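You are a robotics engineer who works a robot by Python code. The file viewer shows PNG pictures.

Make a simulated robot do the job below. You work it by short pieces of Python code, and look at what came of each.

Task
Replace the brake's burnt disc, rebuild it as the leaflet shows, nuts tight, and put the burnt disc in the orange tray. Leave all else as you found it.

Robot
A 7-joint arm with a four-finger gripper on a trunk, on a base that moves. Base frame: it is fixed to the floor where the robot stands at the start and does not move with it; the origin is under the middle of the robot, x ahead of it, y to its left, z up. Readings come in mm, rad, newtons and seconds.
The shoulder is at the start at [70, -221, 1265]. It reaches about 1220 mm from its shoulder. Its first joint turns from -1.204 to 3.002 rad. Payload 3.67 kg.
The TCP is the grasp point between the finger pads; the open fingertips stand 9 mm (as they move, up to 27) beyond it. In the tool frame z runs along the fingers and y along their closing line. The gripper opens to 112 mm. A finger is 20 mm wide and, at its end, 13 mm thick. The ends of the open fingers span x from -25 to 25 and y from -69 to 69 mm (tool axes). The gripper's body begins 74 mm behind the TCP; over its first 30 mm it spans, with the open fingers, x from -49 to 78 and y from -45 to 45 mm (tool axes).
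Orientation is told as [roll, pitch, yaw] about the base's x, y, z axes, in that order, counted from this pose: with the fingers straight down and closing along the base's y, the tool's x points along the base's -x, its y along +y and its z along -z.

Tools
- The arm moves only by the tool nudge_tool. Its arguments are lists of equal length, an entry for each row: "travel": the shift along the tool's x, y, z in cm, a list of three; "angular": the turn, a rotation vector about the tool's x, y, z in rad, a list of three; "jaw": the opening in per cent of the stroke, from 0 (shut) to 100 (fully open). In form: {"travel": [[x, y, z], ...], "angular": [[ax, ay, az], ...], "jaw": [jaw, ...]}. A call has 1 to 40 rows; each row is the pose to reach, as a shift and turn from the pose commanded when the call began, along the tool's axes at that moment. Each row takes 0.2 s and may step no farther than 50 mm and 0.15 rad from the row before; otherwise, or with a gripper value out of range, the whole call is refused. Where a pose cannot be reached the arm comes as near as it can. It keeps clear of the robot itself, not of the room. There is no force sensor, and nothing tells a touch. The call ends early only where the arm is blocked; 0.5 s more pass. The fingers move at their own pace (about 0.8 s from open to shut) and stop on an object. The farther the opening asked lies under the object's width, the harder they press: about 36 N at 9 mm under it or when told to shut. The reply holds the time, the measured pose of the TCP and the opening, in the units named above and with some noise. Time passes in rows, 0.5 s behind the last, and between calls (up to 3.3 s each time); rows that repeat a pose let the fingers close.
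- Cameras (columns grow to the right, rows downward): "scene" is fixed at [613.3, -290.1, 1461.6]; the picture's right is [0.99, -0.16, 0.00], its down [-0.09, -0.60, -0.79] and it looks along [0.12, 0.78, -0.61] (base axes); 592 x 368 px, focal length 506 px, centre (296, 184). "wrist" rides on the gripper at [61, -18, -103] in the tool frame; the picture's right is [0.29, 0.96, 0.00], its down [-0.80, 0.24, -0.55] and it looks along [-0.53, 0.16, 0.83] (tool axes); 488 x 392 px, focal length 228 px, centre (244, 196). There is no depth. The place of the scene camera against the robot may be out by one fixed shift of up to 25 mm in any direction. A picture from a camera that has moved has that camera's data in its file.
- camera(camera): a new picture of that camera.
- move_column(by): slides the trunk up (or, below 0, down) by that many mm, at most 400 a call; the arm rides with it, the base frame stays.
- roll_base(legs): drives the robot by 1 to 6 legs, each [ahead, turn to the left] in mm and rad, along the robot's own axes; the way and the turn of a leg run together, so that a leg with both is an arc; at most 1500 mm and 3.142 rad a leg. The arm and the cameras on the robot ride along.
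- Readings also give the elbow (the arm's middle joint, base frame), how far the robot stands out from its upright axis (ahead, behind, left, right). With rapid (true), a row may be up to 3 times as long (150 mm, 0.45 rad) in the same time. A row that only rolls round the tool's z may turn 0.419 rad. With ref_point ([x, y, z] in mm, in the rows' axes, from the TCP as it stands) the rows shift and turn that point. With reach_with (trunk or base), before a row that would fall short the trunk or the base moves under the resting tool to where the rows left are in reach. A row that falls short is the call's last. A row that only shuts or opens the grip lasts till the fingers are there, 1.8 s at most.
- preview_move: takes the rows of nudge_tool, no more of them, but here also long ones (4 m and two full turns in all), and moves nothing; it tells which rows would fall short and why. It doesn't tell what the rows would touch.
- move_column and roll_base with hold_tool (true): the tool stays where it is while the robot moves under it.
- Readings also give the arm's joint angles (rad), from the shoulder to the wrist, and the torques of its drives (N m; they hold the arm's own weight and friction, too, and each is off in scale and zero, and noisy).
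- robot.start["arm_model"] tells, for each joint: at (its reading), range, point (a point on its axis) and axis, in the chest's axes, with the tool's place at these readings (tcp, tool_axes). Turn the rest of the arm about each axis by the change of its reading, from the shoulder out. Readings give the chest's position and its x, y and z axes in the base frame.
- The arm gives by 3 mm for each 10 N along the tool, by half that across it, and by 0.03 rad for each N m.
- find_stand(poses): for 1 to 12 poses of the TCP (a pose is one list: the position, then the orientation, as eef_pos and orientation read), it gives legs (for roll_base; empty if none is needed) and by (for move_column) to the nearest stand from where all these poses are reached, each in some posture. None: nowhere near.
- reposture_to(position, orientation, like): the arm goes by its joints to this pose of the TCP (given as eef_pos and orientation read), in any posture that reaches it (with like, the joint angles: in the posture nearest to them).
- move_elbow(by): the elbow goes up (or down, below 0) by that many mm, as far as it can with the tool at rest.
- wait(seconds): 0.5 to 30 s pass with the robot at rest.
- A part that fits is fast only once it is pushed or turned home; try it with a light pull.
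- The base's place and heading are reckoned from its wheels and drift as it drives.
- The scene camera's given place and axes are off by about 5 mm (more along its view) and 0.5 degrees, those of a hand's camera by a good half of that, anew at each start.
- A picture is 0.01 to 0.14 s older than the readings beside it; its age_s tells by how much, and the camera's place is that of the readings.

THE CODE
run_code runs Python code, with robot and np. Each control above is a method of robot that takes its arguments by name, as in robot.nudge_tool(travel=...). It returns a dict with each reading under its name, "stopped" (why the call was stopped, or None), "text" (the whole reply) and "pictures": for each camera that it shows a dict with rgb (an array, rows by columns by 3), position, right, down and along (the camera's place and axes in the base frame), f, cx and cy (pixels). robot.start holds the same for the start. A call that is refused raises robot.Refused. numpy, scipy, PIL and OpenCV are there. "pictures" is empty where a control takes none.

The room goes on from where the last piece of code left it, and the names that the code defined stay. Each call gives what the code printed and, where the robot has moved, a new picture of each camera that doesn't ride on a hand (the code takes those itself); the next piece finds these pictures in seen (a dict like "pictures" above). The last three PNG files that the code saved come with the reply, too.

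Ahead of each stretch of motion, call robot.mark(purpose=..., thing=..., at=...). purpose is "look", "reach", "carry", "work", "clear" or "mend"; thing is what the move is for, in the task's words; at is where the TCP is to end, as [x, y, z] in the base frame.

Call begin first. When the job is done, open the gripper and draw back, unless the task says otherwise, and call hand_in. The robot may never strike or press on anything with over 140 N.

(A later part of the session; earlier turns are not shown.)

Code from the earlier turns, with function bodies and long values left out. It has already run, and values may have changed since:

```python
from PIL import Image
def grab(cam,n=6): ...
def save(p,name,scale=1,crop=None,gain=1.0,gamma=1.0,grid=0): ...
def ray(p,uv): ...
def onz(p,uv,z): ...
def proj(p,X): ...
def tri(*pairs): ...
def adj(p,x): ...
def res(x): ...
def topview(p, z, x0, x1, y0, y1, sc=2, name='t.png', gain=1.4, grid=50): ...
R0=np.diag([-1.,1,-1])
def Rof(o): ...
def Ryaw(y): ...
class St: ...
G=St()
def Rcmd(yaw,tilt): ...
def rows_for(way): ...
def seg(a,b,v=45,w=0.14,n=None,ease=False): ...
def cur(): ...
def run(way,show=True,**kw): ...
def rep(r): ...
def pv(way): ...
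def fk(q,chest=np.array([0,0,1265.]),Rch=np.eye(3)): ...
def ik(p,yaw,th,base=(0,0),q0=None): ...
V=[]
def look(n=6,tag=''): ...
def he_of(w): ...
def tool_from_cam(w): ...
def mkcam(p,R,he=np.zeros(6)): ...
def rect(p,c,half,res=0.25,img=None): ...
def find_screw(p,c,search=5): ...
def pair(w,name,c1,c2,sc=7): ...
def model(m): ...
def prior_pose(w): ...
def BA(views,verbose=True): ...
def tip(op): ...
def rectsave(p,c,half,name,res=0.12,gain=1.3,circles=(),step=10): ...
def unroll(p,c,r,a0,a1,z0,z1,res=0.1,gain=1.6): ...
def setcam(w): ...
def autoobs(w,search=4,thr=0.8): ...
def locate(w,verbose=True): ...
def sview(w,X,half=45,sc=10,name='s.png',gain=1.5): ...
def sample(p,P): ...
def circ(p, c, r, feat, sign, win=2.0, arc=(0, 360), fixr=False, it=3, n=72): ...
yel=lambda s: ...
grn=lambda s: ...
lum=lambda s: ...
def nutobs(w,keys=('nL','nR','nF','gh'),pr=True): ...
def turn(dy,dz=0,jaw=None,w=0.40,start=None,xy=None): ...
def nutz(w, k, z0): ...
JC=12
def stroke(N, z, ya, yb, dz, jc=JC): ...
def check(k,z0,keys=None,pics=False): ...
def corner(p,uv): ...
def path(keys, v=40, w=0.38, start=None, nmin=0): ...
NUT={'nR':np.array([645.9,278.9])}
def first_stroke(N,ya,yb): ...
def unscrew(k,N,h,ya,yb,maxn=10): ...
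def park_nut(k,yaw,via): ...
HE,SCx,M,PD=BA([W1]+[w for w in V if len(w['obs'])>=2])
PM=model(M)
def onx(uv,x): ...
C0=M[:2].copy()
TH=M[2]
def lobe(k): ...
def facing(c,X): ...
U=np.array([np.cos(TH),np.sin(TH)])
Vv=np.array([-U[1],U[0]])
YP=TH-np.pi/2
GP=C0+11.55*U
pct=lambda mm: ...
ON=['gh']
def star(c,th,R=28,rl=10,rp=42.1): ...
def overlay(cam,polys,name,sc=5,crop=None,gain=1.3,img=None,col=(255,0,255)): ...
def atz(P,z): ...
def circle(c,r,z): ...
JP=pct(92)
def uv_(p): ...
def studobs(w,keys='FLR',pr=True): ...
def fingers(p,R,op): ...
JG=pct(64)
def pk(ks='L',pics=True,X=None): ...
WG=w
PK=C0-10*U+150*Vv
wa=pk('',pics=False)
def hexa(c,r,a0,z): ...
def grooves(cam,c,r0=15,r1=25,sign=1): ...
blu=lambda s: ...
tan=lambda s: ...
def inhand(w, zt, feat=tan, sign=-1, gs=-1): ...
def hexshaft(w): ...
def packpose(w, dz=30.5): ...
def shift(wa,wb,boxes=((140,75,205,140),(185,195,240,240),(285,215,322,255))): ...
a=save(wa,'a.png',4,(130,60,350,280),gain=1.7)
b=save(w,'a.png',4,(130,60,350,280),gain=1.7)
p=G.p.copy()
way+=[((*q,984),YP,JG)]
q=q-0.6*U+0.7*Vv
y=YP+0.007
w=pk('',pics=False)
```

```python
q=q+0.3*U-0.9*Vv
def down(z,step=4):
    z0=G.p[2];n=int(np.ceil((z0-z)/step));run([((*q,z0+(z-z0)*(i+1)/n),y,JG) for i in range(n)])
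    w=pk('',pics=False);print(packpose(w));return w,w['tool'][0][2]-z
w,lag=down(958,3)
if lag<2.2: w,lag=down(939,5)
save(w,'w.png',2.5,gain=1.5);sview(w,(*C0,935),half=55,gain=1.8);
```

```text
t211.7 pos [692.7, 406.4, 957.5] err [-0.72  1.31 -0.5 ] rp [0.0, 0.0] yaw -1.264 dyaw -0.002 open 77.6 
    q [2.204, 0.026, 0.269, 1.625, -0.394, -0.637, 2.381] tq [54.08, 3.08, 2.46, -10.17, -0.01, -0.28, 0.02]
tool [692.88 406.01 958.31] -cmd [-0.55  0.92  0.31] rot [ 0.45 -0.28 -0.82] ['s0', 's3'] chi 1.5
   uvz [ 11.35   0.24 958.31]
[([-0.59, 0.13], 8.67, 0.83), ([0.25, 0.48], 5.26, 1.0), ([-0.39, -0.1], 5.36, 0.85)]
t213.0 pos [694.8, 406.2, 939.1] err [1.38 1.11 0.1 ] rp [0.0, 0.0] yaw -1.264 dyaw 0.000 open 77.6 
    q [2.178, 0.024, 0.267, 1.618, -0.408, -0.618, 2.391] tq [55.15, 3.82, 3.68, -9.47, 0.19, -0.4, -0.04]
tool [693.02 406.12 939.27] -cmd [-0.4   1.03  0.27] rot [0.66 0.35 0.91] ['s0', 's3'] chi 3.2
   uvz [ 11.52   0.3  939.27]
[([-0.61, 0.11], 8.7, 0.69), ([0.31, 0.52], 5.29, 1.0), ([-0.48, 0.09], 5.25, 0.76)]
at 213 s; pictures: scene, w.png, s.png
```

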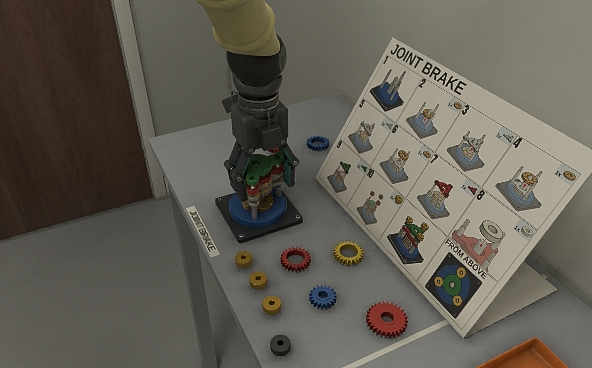

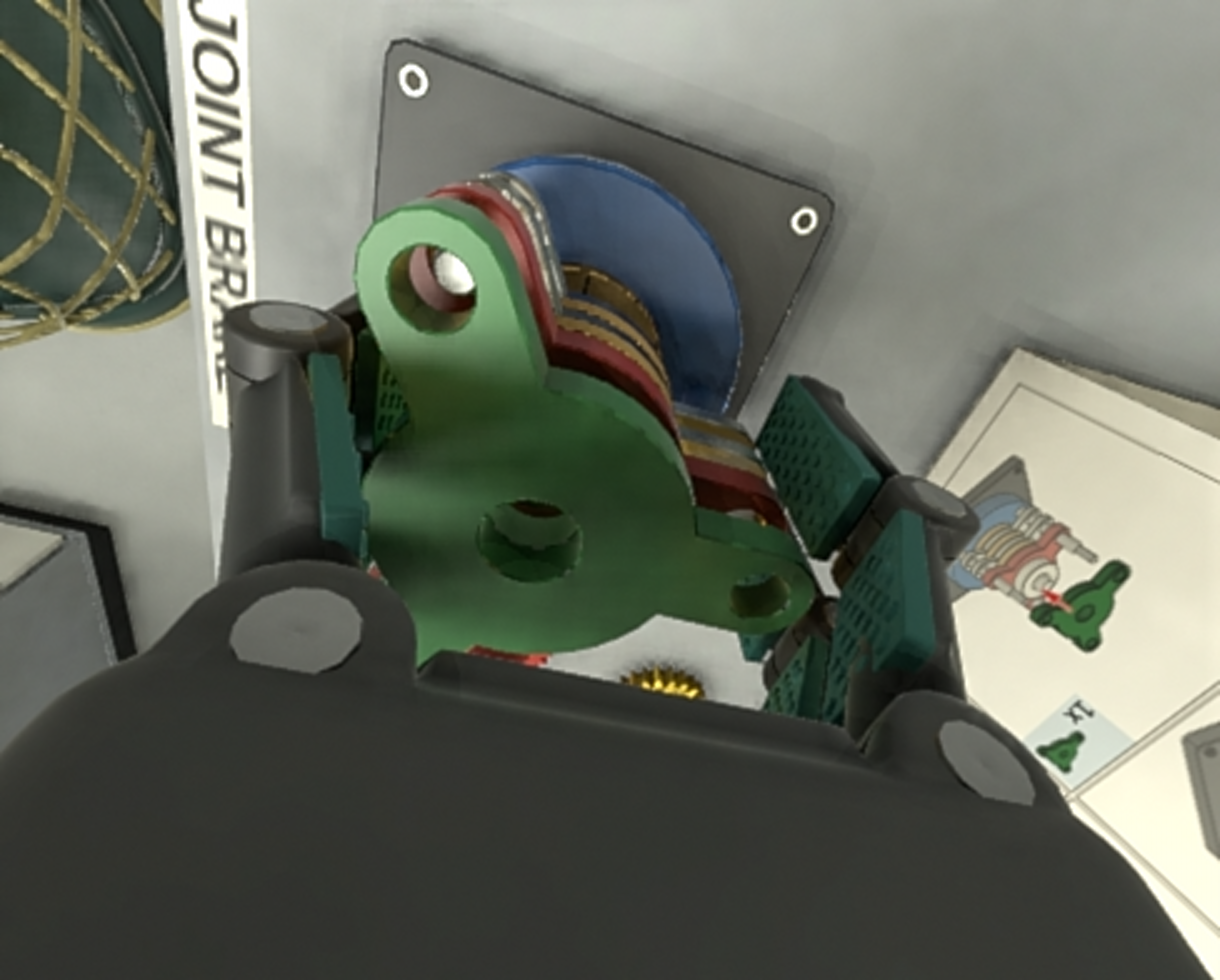

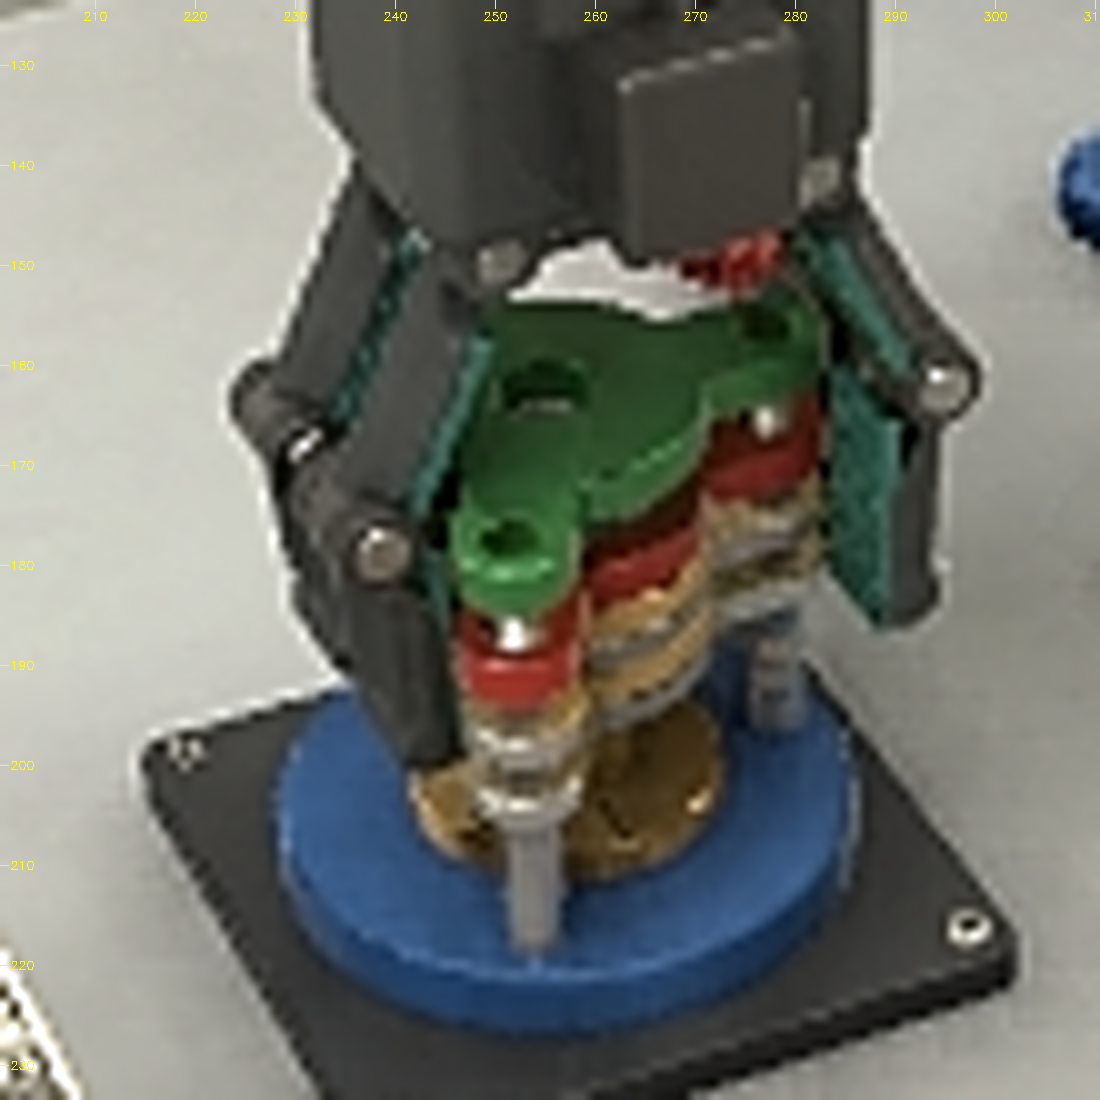

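```python
q=q-0.3*Vv
w,lag=down(927,2.5)
pp=packpose(w)
if lag<2.2 and abs(pp[1][0][1]-0.45)<0.8: w,lag=down(916,2.5)
save(w,'w.png',2.5,gain=1.5);sview(w,(*C0,925),half=55,gain=1.8);
```

```text
t214.5 pos [693.0, 405.9, 926.0] err [-0.51  1.1  -1.  ] rp [0.0, 0.0] yaw -1.264 dyaw -0.002 open 77.6 
    q [2.159, 0.019, 0.26, 1.613, -0.407, -0.604, 2.389] tq [56.1, 4.92, 2.63, -9.08, 0.07, -0.29, -0.05]
tool [692.99 405.99 926.09] -cmd [-0.53  1.19 -0.91] rot [-0.14  0.61 -1.27] ['s0', 's3'] chi 0.8
   uvz [ 11.45   0.19 926.09]
[([-0.21, 0.16], 8.69, 0.76), ([0.36, 0.48], 5.29, 1.0), ([-0.47, 0.1], 5.46, 0.88)]
t215.9 pos [695.0, 406.1, 914.7] err [ 1.49  1.3  -1.3 ] rp [0.0, 0.001] yaw -1.264 dyaw -0.002 open 77.6 
    q [2.145, 0.016, 0.255, 1.607, -0.405, -0.592, 2.388] tq [55.76, 5.06, 1.85, -10.05, -0.18, -0.29, -0.05]
tool [693.55 405.62 915.86] -cmd [ 0.04  0.81 -0.14] rot [ 1.7  0.2 -0.6] ['s0', 's3'] chi 3.0
   uvz [ 11.88  -0.33 915.86]
[([-0.37, 0.53], 8.6, 0.89), ([0.19, 0.41], 5.46, 0.72), ([-0.28, 0.05], 5.73, 0.61)]
at 216 s; pictures: scene, w.png, s.png
```

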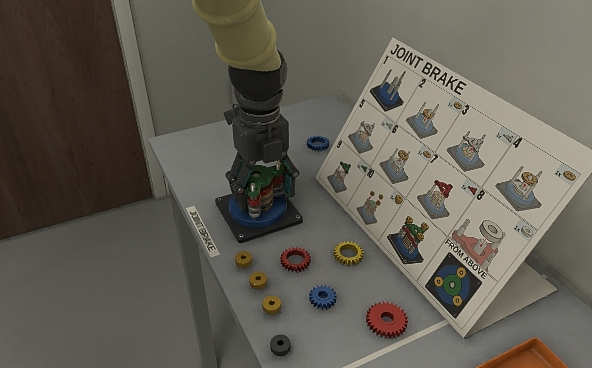

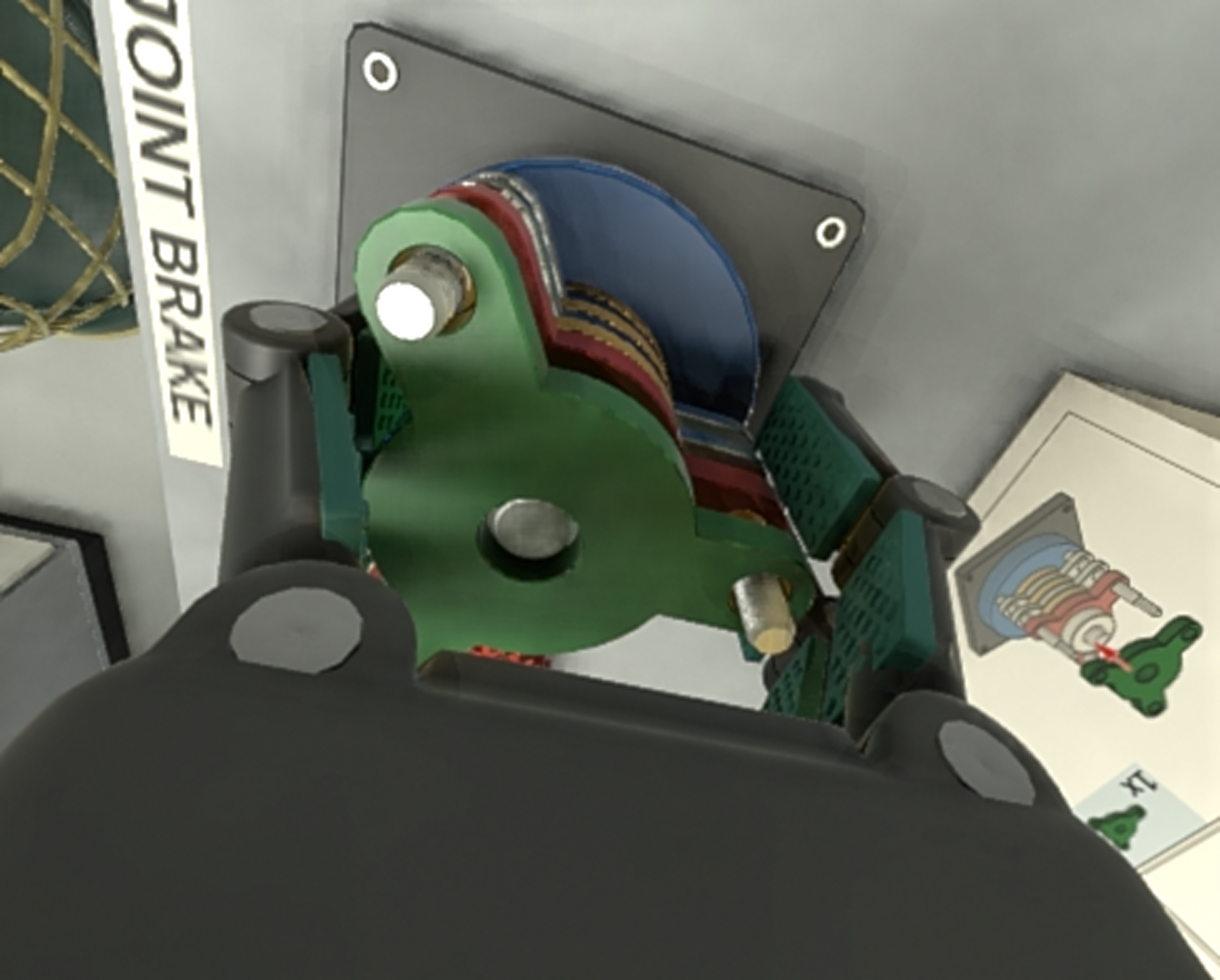

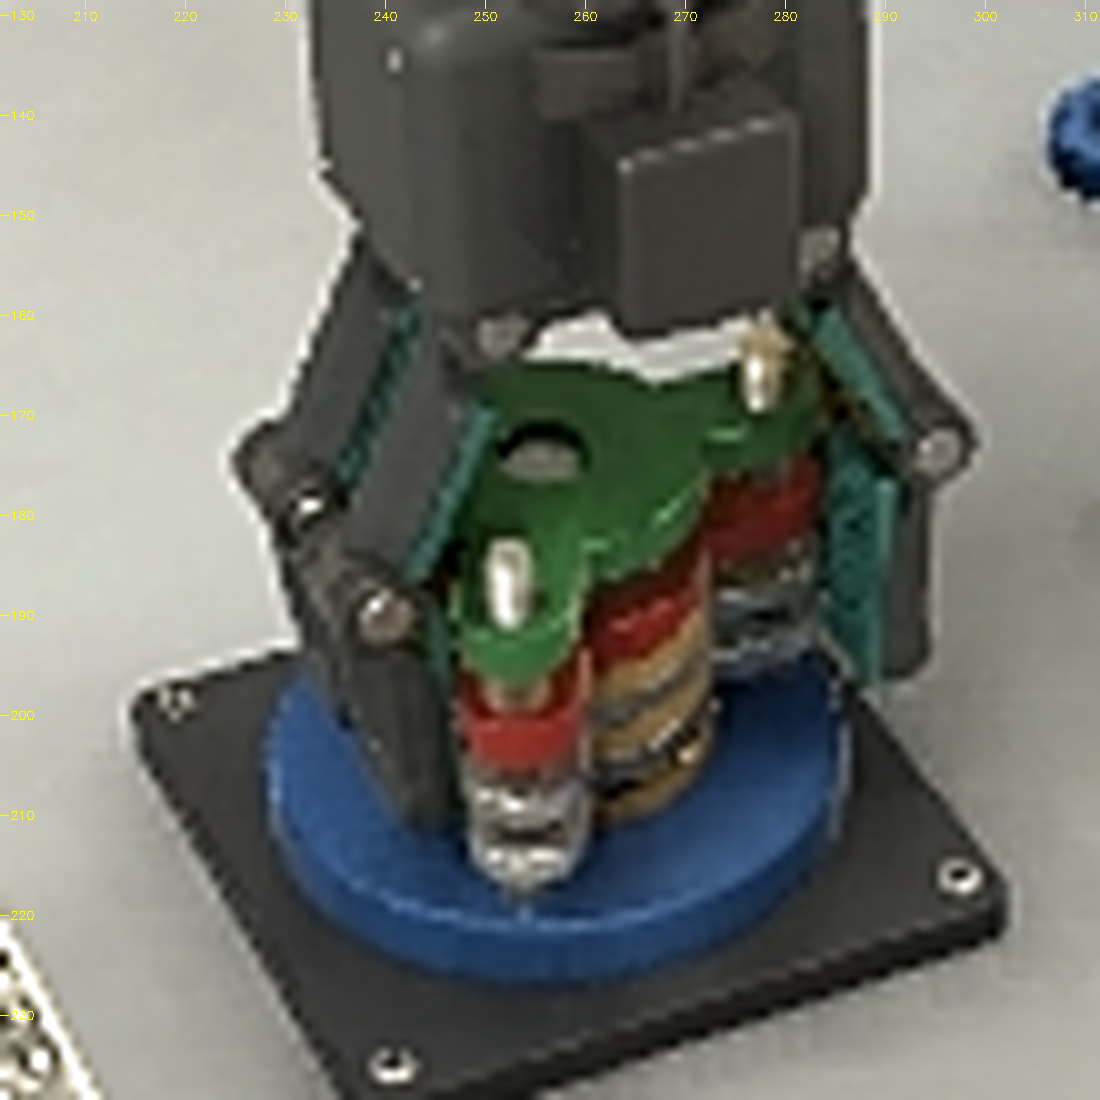

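```python
run([((*q,913.5),y,JG),((*q,911.5),y,JG)])
w=pk('L',pics=False);print(packpose(w))
robot.mark(purpose='clear',thing='pack of plates',at=[*q,990])
run([((*q,911.5),y,pct(71)),((*q,911.5),y,pct(76)),((*q,911.5),y,pct(81)),((*q,912.5),y,pct(92))],show=False)
w=pk('L',pics=False);print(packpose(w,943.25-w['tool'][0][2]))
overlay(w['cam'],[atz(star(C0,TH,rl=9.6),z) for z in (943.3,926.3,896.3,890.3)]+[circle(lobe(k),3,957) for k in 'FLR'],'o.png',6,(130,60,350,280),gain=1.8)
sview(w,(*C0,925),half=55,gain=1.8);
```

```text
t216.6 pos [692.9, 406.1, 912.7] err [-0.61  1.3   1.2 ] rp [-0.002, 0.0] yaw -1.264 dyaw -0.002 open 77.6 
    q [2.14, 0.014, 0.253, 1.604, -0.403, -0.59, 2.386] tq [53.04, 3.16, 2.09, -9.25, 0.05, 0.04, 0.03]
tool [693.02 405.49 913.32] -cmd [-0.5   0.68  1.82] rot [-0.01  0.14 -0.41] ['s0', 's3', 'tL'] chi 4.6
   uvz [ 11.33  -0.3  913.32]
[([-0.3, 0.44], 8.57, 0.82), ([0.25, 0.49], 5.42, 0.69), ([-0.35, 0.11], 5.71, 0.74)]
tool [692.31 405.67 912.8 ] -cmd [-1.2   0.87  0.3 ] rot [ 0.32 -0.36  0.31] ['s0', 's3', 'tL'] chi 2.7
   uvz [ 10.71   0.08 912.8 ]
[([0.5, -0.13], 8.73, 0.78), ([0.66, -0.14], 5.59, 0.71), ([0.4, -0.53], 5.7, 0.72)]
at 218 s; pictures: scene, o.png, s.png
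```

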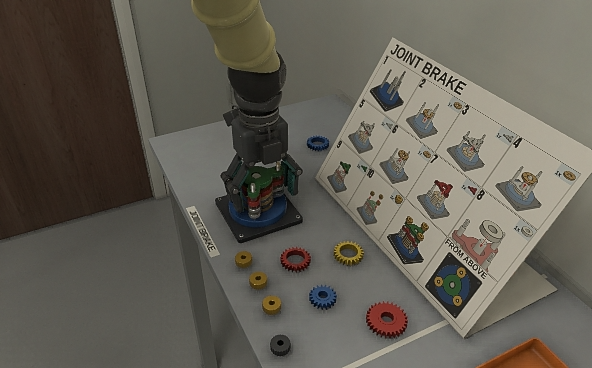

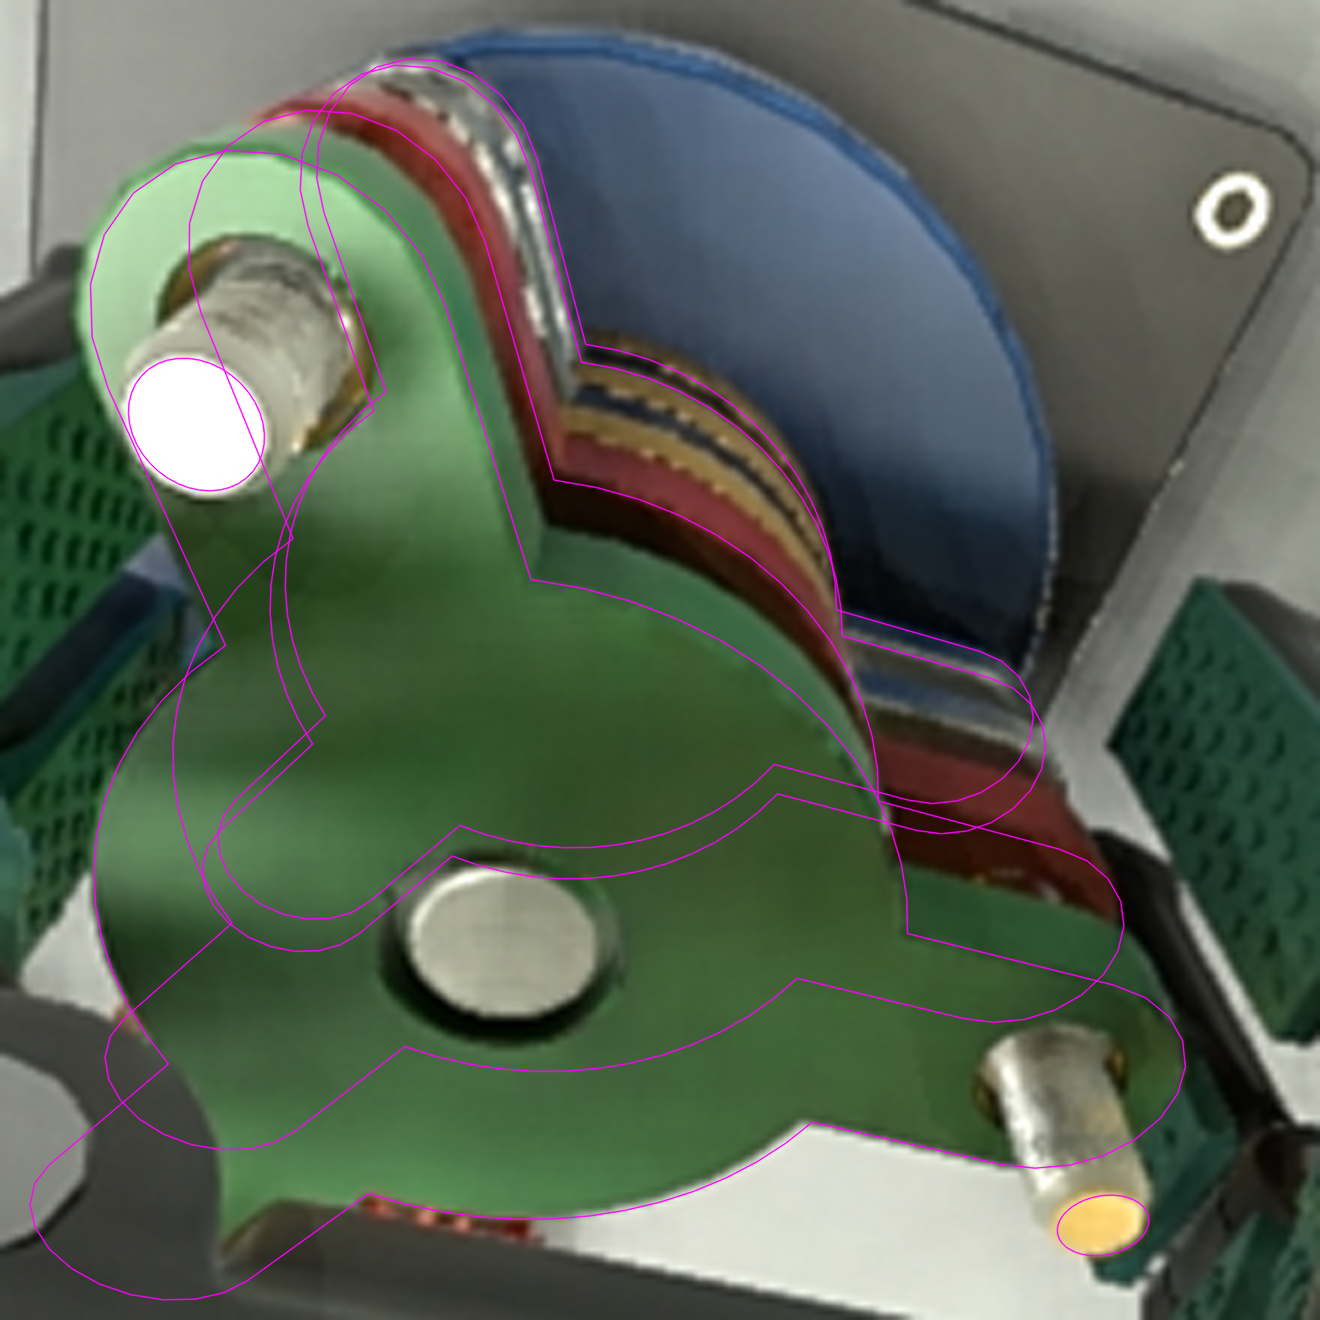

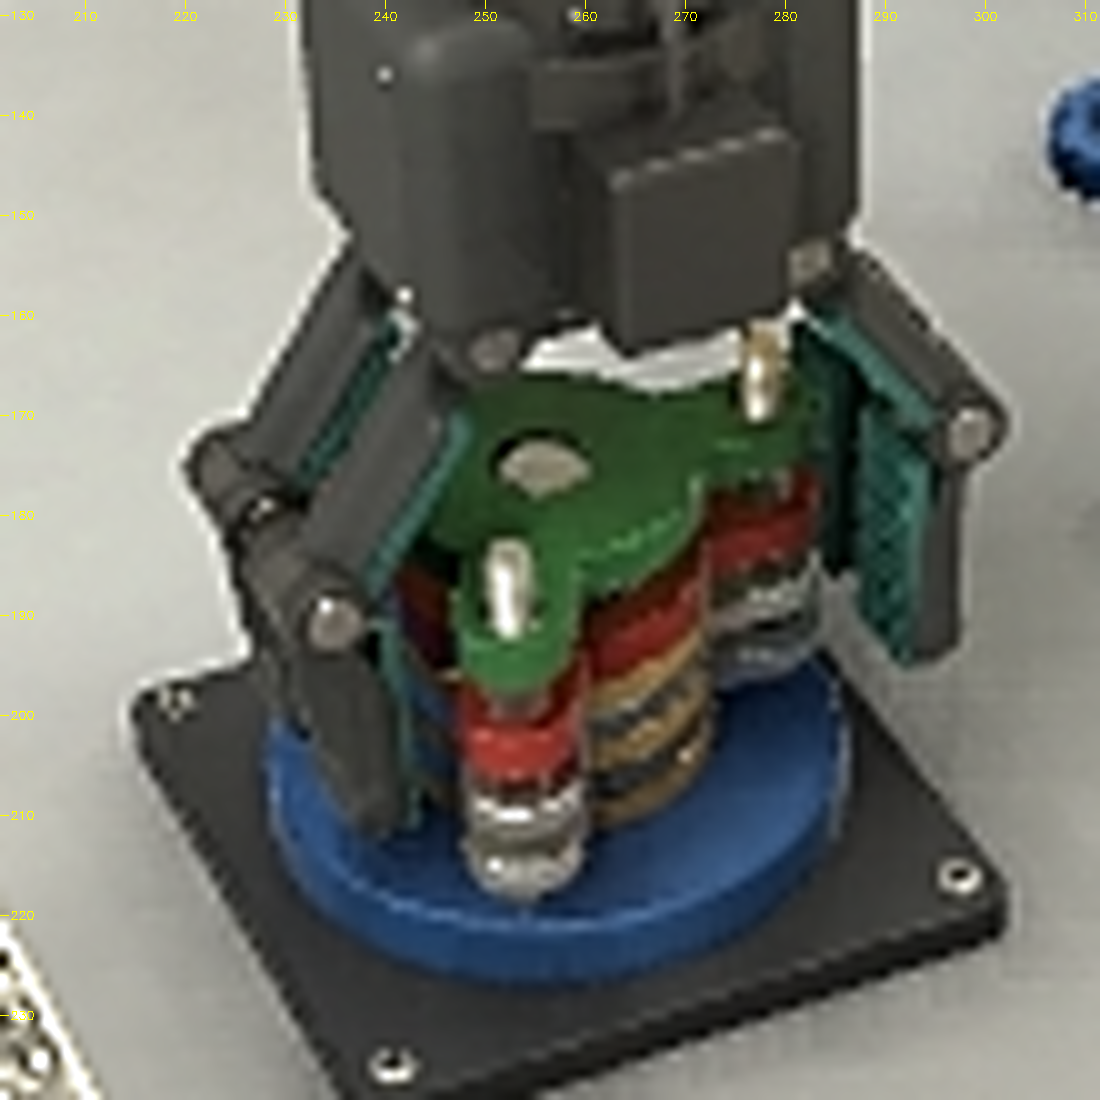

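```python
def fetch(k,way0,via):
    P=NUT[k];robot.mark(purpose='reach',thing='nut',at=[*P,893])
    way=way0+path(via+[((*P,950),1.85,38),((*P,918),1.87,37)],start=way0[-1],w=0.36)
    run(way,rapid=True)
    w=look();autoobs(w);locate(w);a=circ(w['cam'],(*P,875.0),13.5,yel,-1,win=3);print(a,G.last['elbow'])
    return w,a
p=G.p.copy()
run([(p+[0,0,8],y,JP),(p+[0,0,30],y,JP),(p+[0,0,55],y,JP),(p+[0,0,75],y,JP)],show=False)
w,a=fetch('nR',[(p+[0,0,88],y+0.1,JP)],[((675,345,1005),0.2,60)])
save(w,'w.png',2.5,gain=1.3);
```

```text
t222.4 pos [647.0, 276.3, 918.9] err [ 1.1 -2.6  0.9] rp [0.0, 0.001] yaw 1.870 dyaw 0.002 open 42.2 
    q [2.079, 0.538, 0.614, 1.937, -1.311, -0.822, -0.14] tq [45.87, -5.83, 10.71, -2.76, -0.24, -0.11, -0.13]
tool [646.11 278.24 918.93] -cmd [ 0.21 -0.66  0.93] rot [-2.47  1.68  2.54] ['s1', 's2'] chi 6.6
(array([645.93, 278.82, 875.  ]), np.float64(13.556751443912095), 0.9583333333333334) [670.6, -79.6, 1461.7]
at 222 s; pictures: scene, w.png
```

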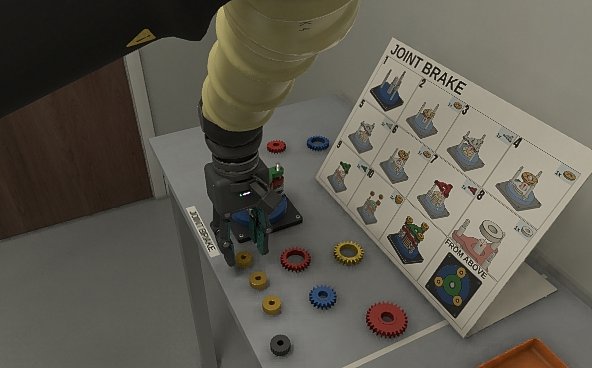

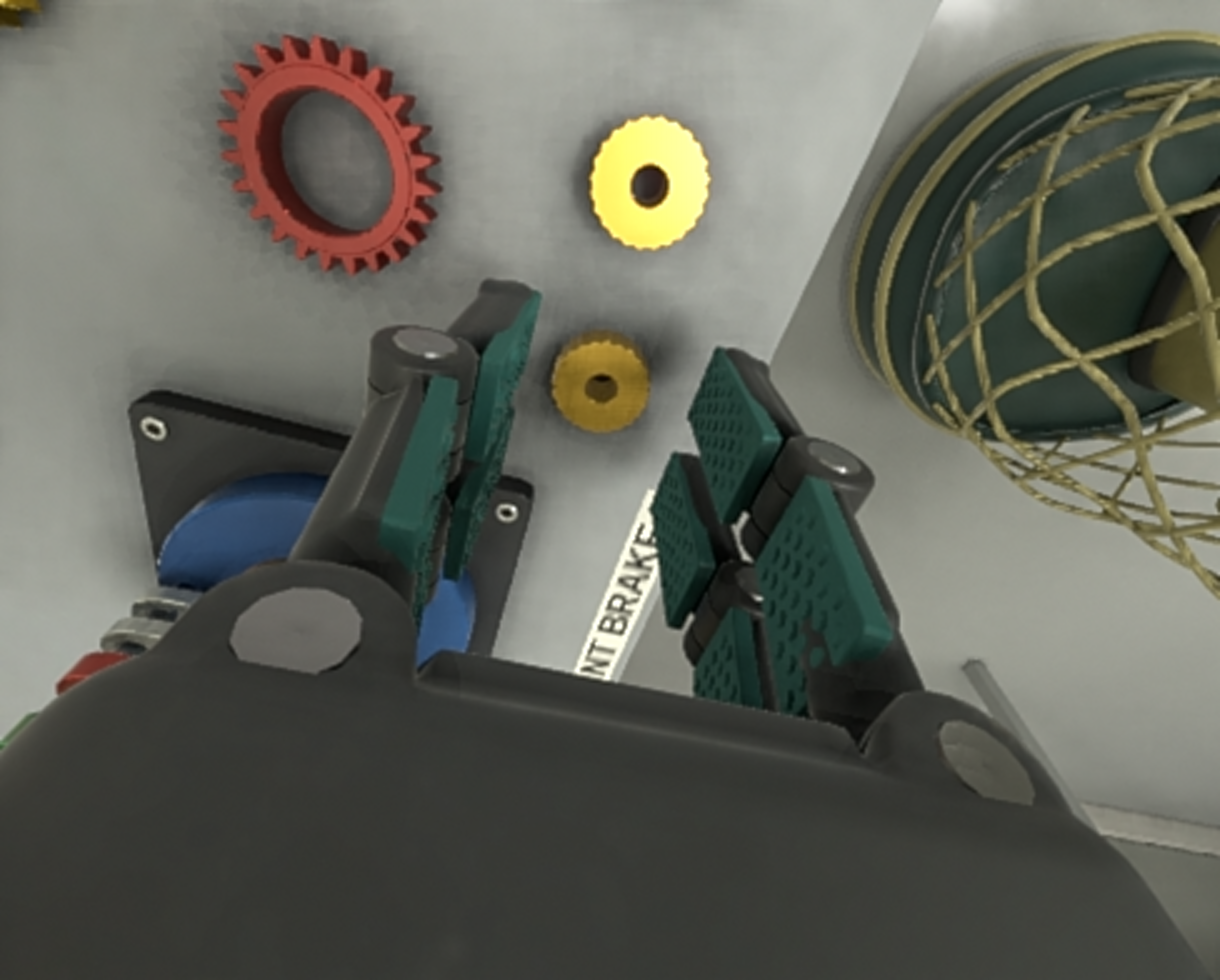

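```python
def nut_in_hand(w):
    c=mkcam(np.zeros(3),R0,HE);c['rgb']=w['rgb']
    a=circ(c,(0,0,-17.9),4.2,yel,1,win=1.8);b=circ(c,(0,0,-17.9),13.6,yel,-1,win=2)
    return [(np.round(x[0][:2],2).tolist(),round(float(x[1]),2),round(x[2],2)) if x else None for x in (a,b)]
for i in (8,17,24): print('ref',nut_in_hand(V[i]))
def grip_and_bring(k,w,a,ya,via):
    d=a[0][:2]-w['tool'][0][:2];P=G.p[:2]+np.clip(d,-3,3)*0.7
    run([((*P,904),1.87,35),((*P,894),1.87,33),((*P,892.2),1.87,33),((*P,892.2),1.87,JC)],show=False)
    w=look();autoobs(w);locate(w);print('in hand',nut_in_hand(w),G.last['opening'])
    N=PM[k][:2]+np.array([0.3,-0.5])
    robot.mark(purpose='carry',thing='nut',at=[*N,982])
    way=[((*P,899),1.87,JC)]
    way+=path([((*P,945),1.95,JC)]+via+[((*N,1010),ya-0.05,JC),((*N,996),ya,JC)],start=way[-1],w=0.34)
    way.append(((*N,995),ya,JC))
    run(way,rapid=True)
    w=look();autoobs(w);nutobs(w,ON,False);studobs(w,[s for s in 'FLR' if 'n'+s not in ON and 'n'+s!=k],False);locate(w)
    print('in hand',nut_in_hand(w),'tool-stud',w['tool'][0][:2]-PM[k][:2]);save(w,'w.png',2.5,gain=1.3)
    return w,N
ON=['gh']
w,N=grip_and_bring('nR',w,a,4.32,[((652,298,1002),2.9,JC)])
```

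```text
ref [([0.05, -0.04], 4.42, 1.0), ([0.06, 0.09], 13.56, 0.86)]
ref [([-0.18, -0.03], 4.39, 1.0), ([-0.1, 0.1], 13.58, 0.88)]
ref [([0.49, -0.07], 4.41, 1.0), ([0.64, 0.17], 13.58, 0.88)]
tool [644.94 278.42 892.62] -cmd [-0.83 -0.89  0.42] rot [-2.01  2.26  2.84] ['s2'] chi 1.1
in hand [([0.16, -0.18], 4.49, 0.97), ([0.11, -0.09], 13.61, 0.81)] 25.3
t226.8 pos [672.8, 360.4, 996.9] err [-0.22 -0.39  1.9 ] rp [-0.003, 0.002] yaw 4.320 dyaw -0.005 open 25.3 
    q [1.953, 0.574, 0.949, 1.765, -1.306, -1.126, -2.632] tq [49.46, -2.51, 14.84, -3.11, -0.24, -0.08, 0.05]
tool [672.61 361.71 995.84] -cmd [-0.41  0.92  0.84] rot [ 3.16  2.8  -5.13] ['s0', 's2', 'gh', 'tF', 'tL'] chi 12.5
in hand [([0.09, -0.14], 4.48, 1.0), ([0.18, 0.01], 13.5, 0.85)] tool-stud [-0.11  0.42]
at 227 s; pictures: scene, w.png
```

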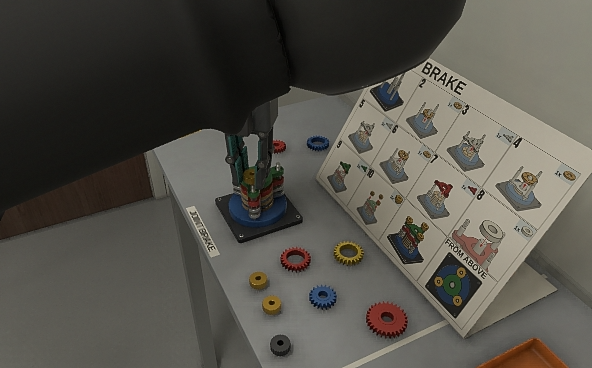

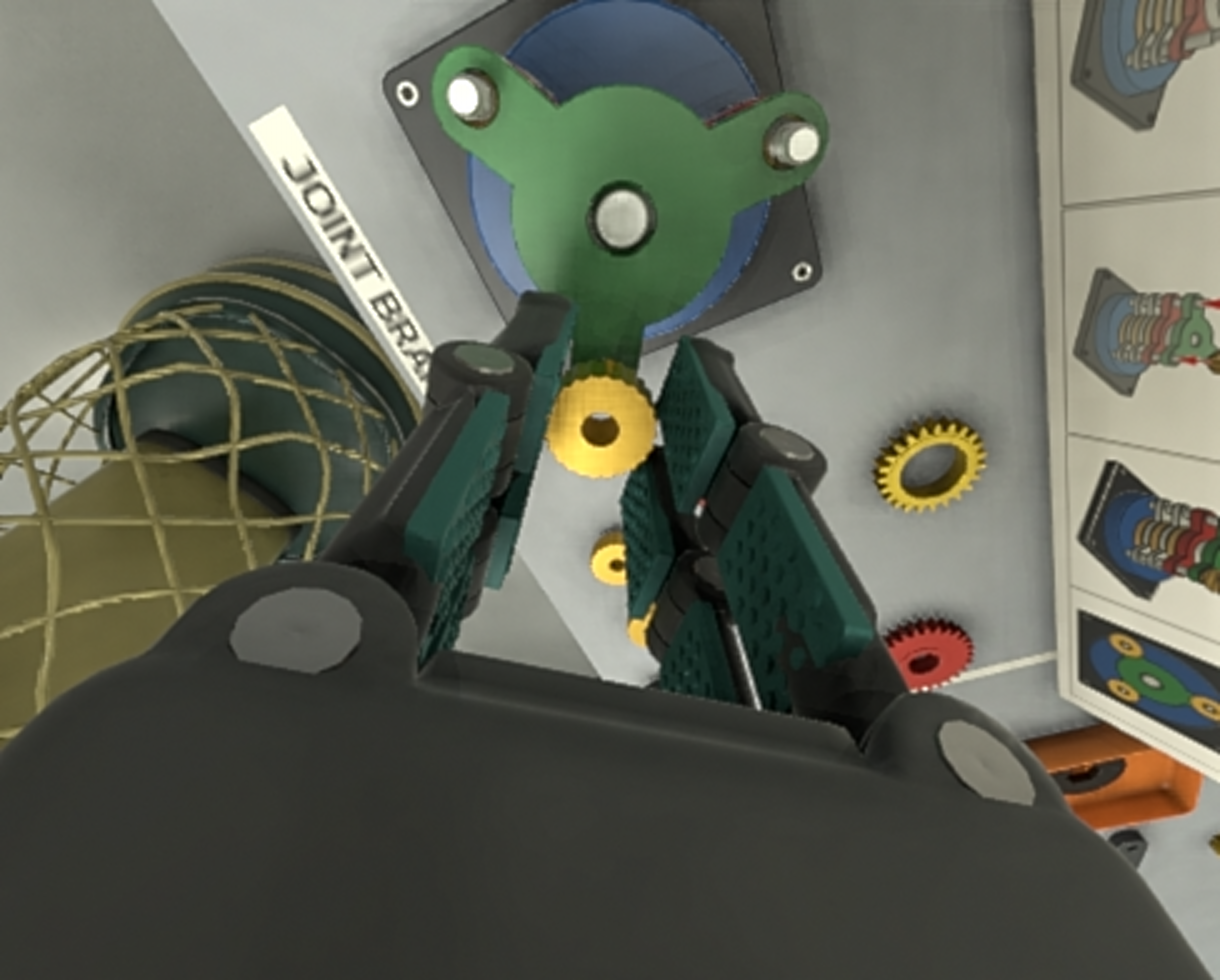

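```python
def check2(k,z0,pics=False):
    w=look();autoobs(w);nutobs(w,[a for a in ON if a!=k],False);studobs(w,[s for s in 'FLR' if 'n'+s not in ON and 'n'+s!=k],False);locate(w);h=nutz(w,k,z0)
    print('   nut',[(float(a[0]),a[1].tolist(),float(a[3])) for a in h],'tq7',G.last['joint torques'][6],'open',G.last['opening'],'q7',G.last['joint angles'][6])
    if pics: save(w,'w.png',2.5,gain=1.3);sview(w,PM[k],half=40)
    hn=float(h[0][0]) if h[0][3]>0.8 else float(h[1][0])-0.3
    return w,hn
def puton(k,w,N):
    N=N-0.8*(w['tool'][0][:2]-PM[k][:2]);y=G.yaw
    run([((*N,z),y,JC) for z in (992.5,990,987,984,981.5,980.2)])
    w,h=check2(k,964,True);return N,h
N,h=puton('nR',w,N)
```

```text
t228.1 pos [672.5, 361.4, 982.8] err [-0.61  0.95  2.6 ] rp [-0.001, -0.002] yaw 4.320 dyaw 0.001 open 25.1 
    q [1.941, 0.567, 0.939, 1.759, -1.316, -1.112, -2.635] tq [45.04, -2.1, 12.53, -0.86, 0.29, -1.24, 0.05]
tool [672.95 361.74 982.9 ] -cmd [-0.16  1.29  2.7 ] rot [-0.36  0.79  2.53] ['s0', 's2', 'gh', 'tF', 'tL'] chi 11.1
   nut [(963.96, [-0.0, 0.0], 1.0), (964.25, [0.18, -0.02], 0.83)] tq7 0.05 open 25.1 q7 -2.635
at 228 s; pictures: scene, w.png, s.png
```

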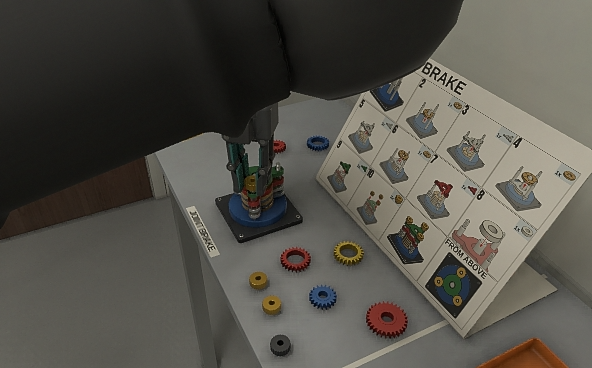

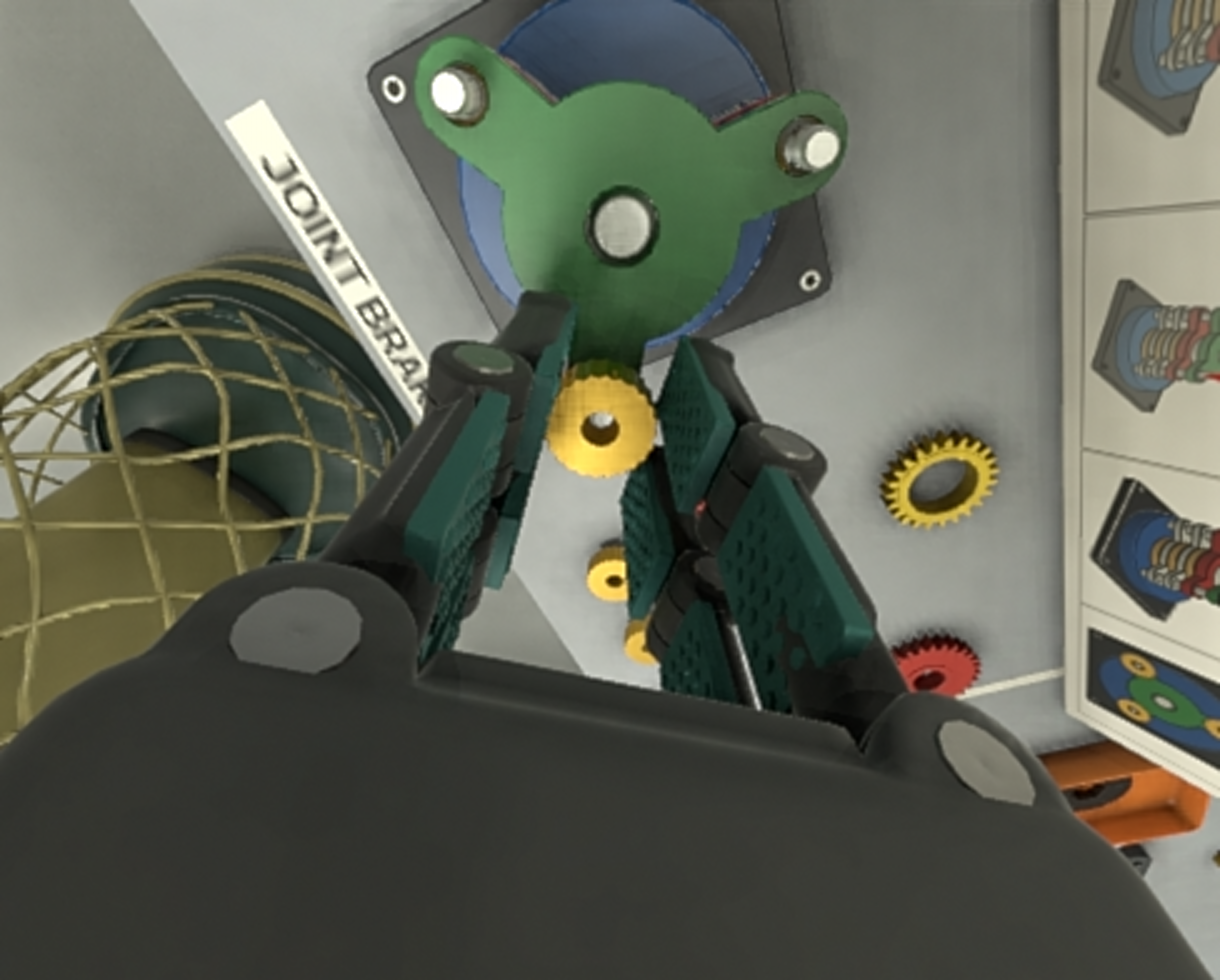

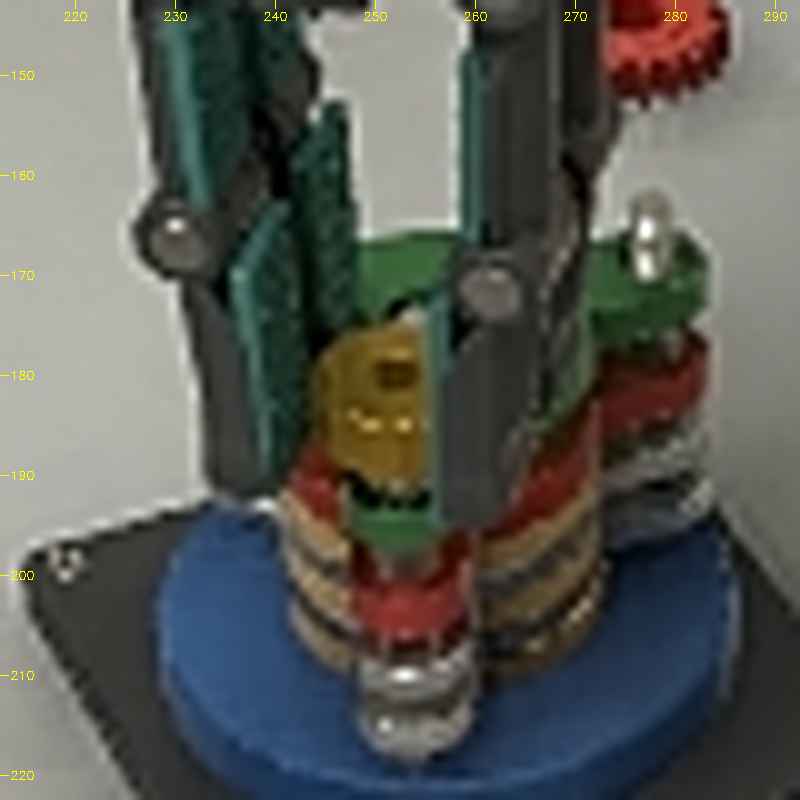

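```python
robot.mark(purpose='work',thing='nut: screw on',at=[*N,977])
run(turn(-5.6,-0.6))
w,h=check2('nR',962.9,True)
```

```text
t231.5 pos [673.2, 361.9, 981.4] err [0.09 1.45 1.8 ] rp [0.004, 0.002] yaw -1.280 dyaw -0.003 open 25.1 
    q [2.306, 0.002, 0.197, 1.763, -0.276, -0.565, 2.3] tq [44.74, 4.01, -2.17, -6.01, -0.15, -1.29, -0.08]
tool [672.46 361.68 981.75] -cmd [-0.65  1.23  2.15] rot [ 3.55 -2.65 -0.66] ['s2', 's3', 'gh', 'tF', 'tL'] chi 18.9
   nut [(963.15, [0.0, 0.0], 0.53), (963.02, [0.31, 0.19], 0.79)] tq7 -0.08 open 25.1 q7 2.3
at 231 s; pictures: scene, w.png, s.png
```

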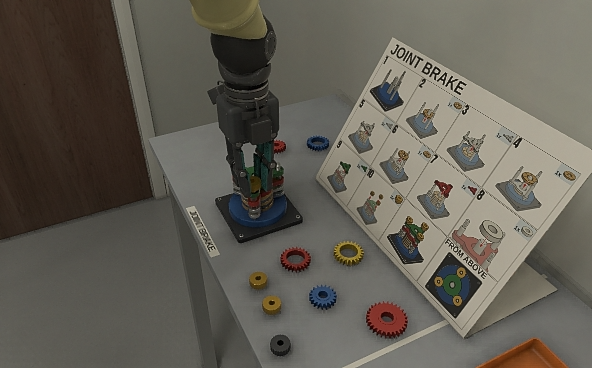

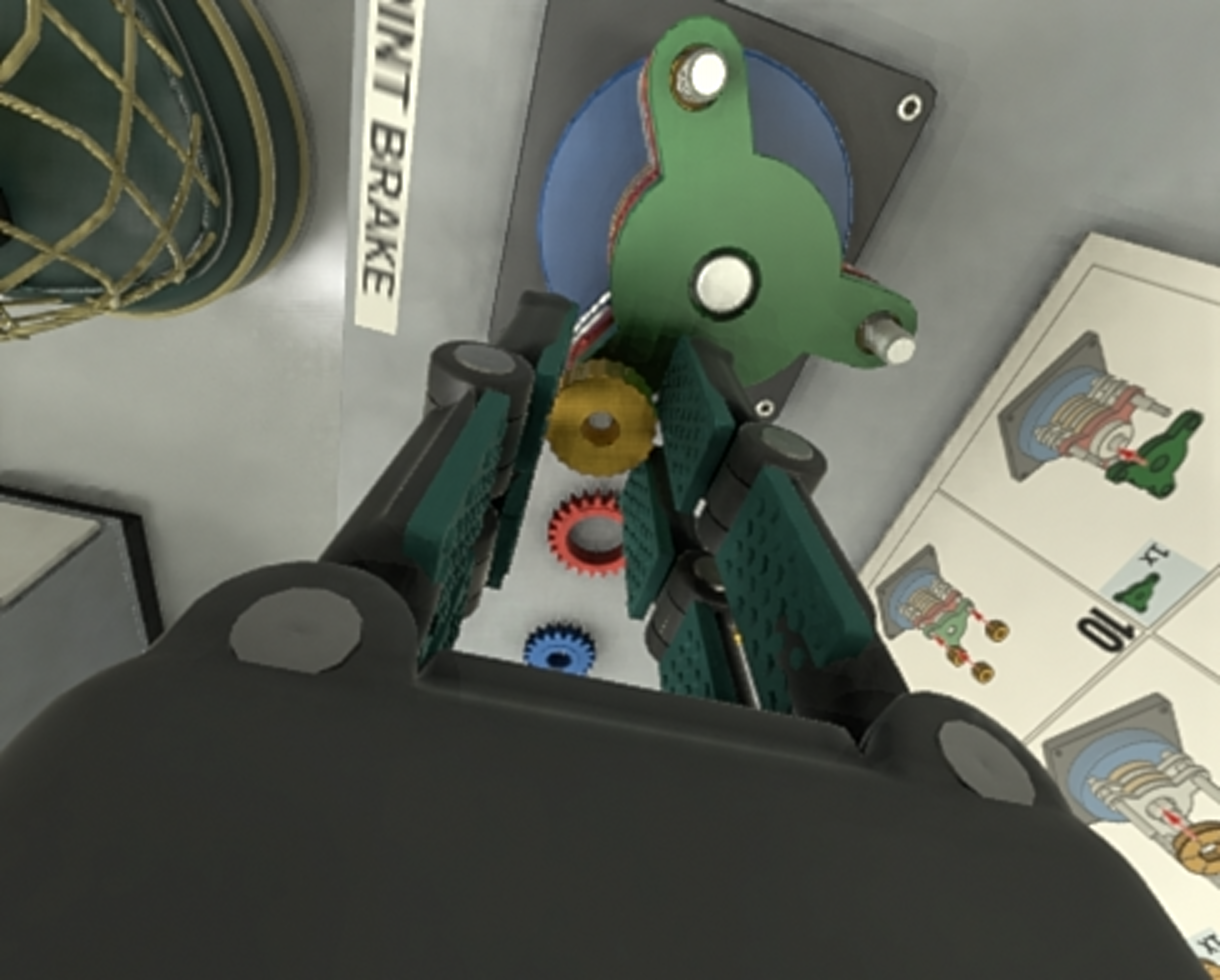

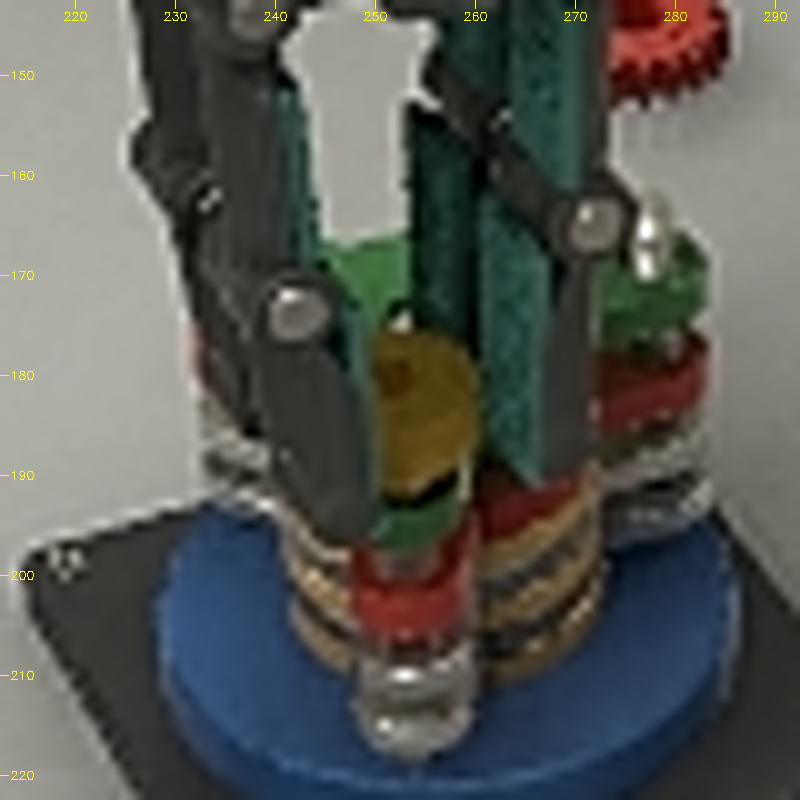

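```python
def screw(k,N,h,ya,yb,n):
    step=(ya-yb)/2/np.pi*1.25
    for i in range(n):
        way=stroke(N,h+17.5,ya,yb,-step-0.4)
        r=robot.preview_move(**rows_for(way))
        if 'every row' not in r['text']: print(r['text']);break
        run(way,show=False)
        w,hn=check2(k,h-step)
        o=G.last['orientation'][2];print('   stroke',i,'drop %.2f'%(h-hn),'dyaw %.3f'%((o-G.yaw+np.pi)%(2*np.pi)-np.pi))
        if abs((h-hn)-step)>0.6: h=hn;break
        h=0.5*(hn+h-step)
    return h
N=PM['nR'][:2]+np.array([0.3,-0.4])
h=screw('nR',N,962.85,4.15,-1.45,3);print(h)
```

```text
tool [672.69 361.33 980.03] -cmd [-0.33  0.44  1.19] rot [ 5.67 -1.66 -5.14] ['s2', 's3', 'gh', 'tF', 'tL'] chi 10.6
   nut [(962.26, [-0.03, -0.01], 0.97), (961.9, [0.4, 0.16], 0.85)] tq7 -0.04 open 25.1 q7 2.445
   stroke 0 drop 0.59 dyaw -0.006
tool [672.53 361.46 979.27] -cmd [-0.49  0.57  1.28] rot [ 3.6  -1.69 -5.15] ['s2', 's3', 'gh', 'tF', 'tL'] chi 21.8
   nut [(961.19, [-0.22, -0.09], 0.9), (960.79, [0.24, 0.1], 0.85)] tq7 -0.23 open 25.1 q7 2.471
   stroke 1 drop 0.81 dyaw -0.008
tool [672.63 361.26 978.61] -cmd [-0.4   0.38  1.59] rot [-1.61 -1.67 -7.33] ['s2', 's3', 'gh', 'tF', 'tL'] chi 17.5
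   nut [(960.05, [0.01, 0.01], 0.93), (959.54, [0.19, 0.07], 0.82)] tq7 -0.04 open 25.7 q7 2.522
   stroke 2 drop 0.99 dyaw -0.010
959.9864259735621
at 255 s; pictures: scene
```

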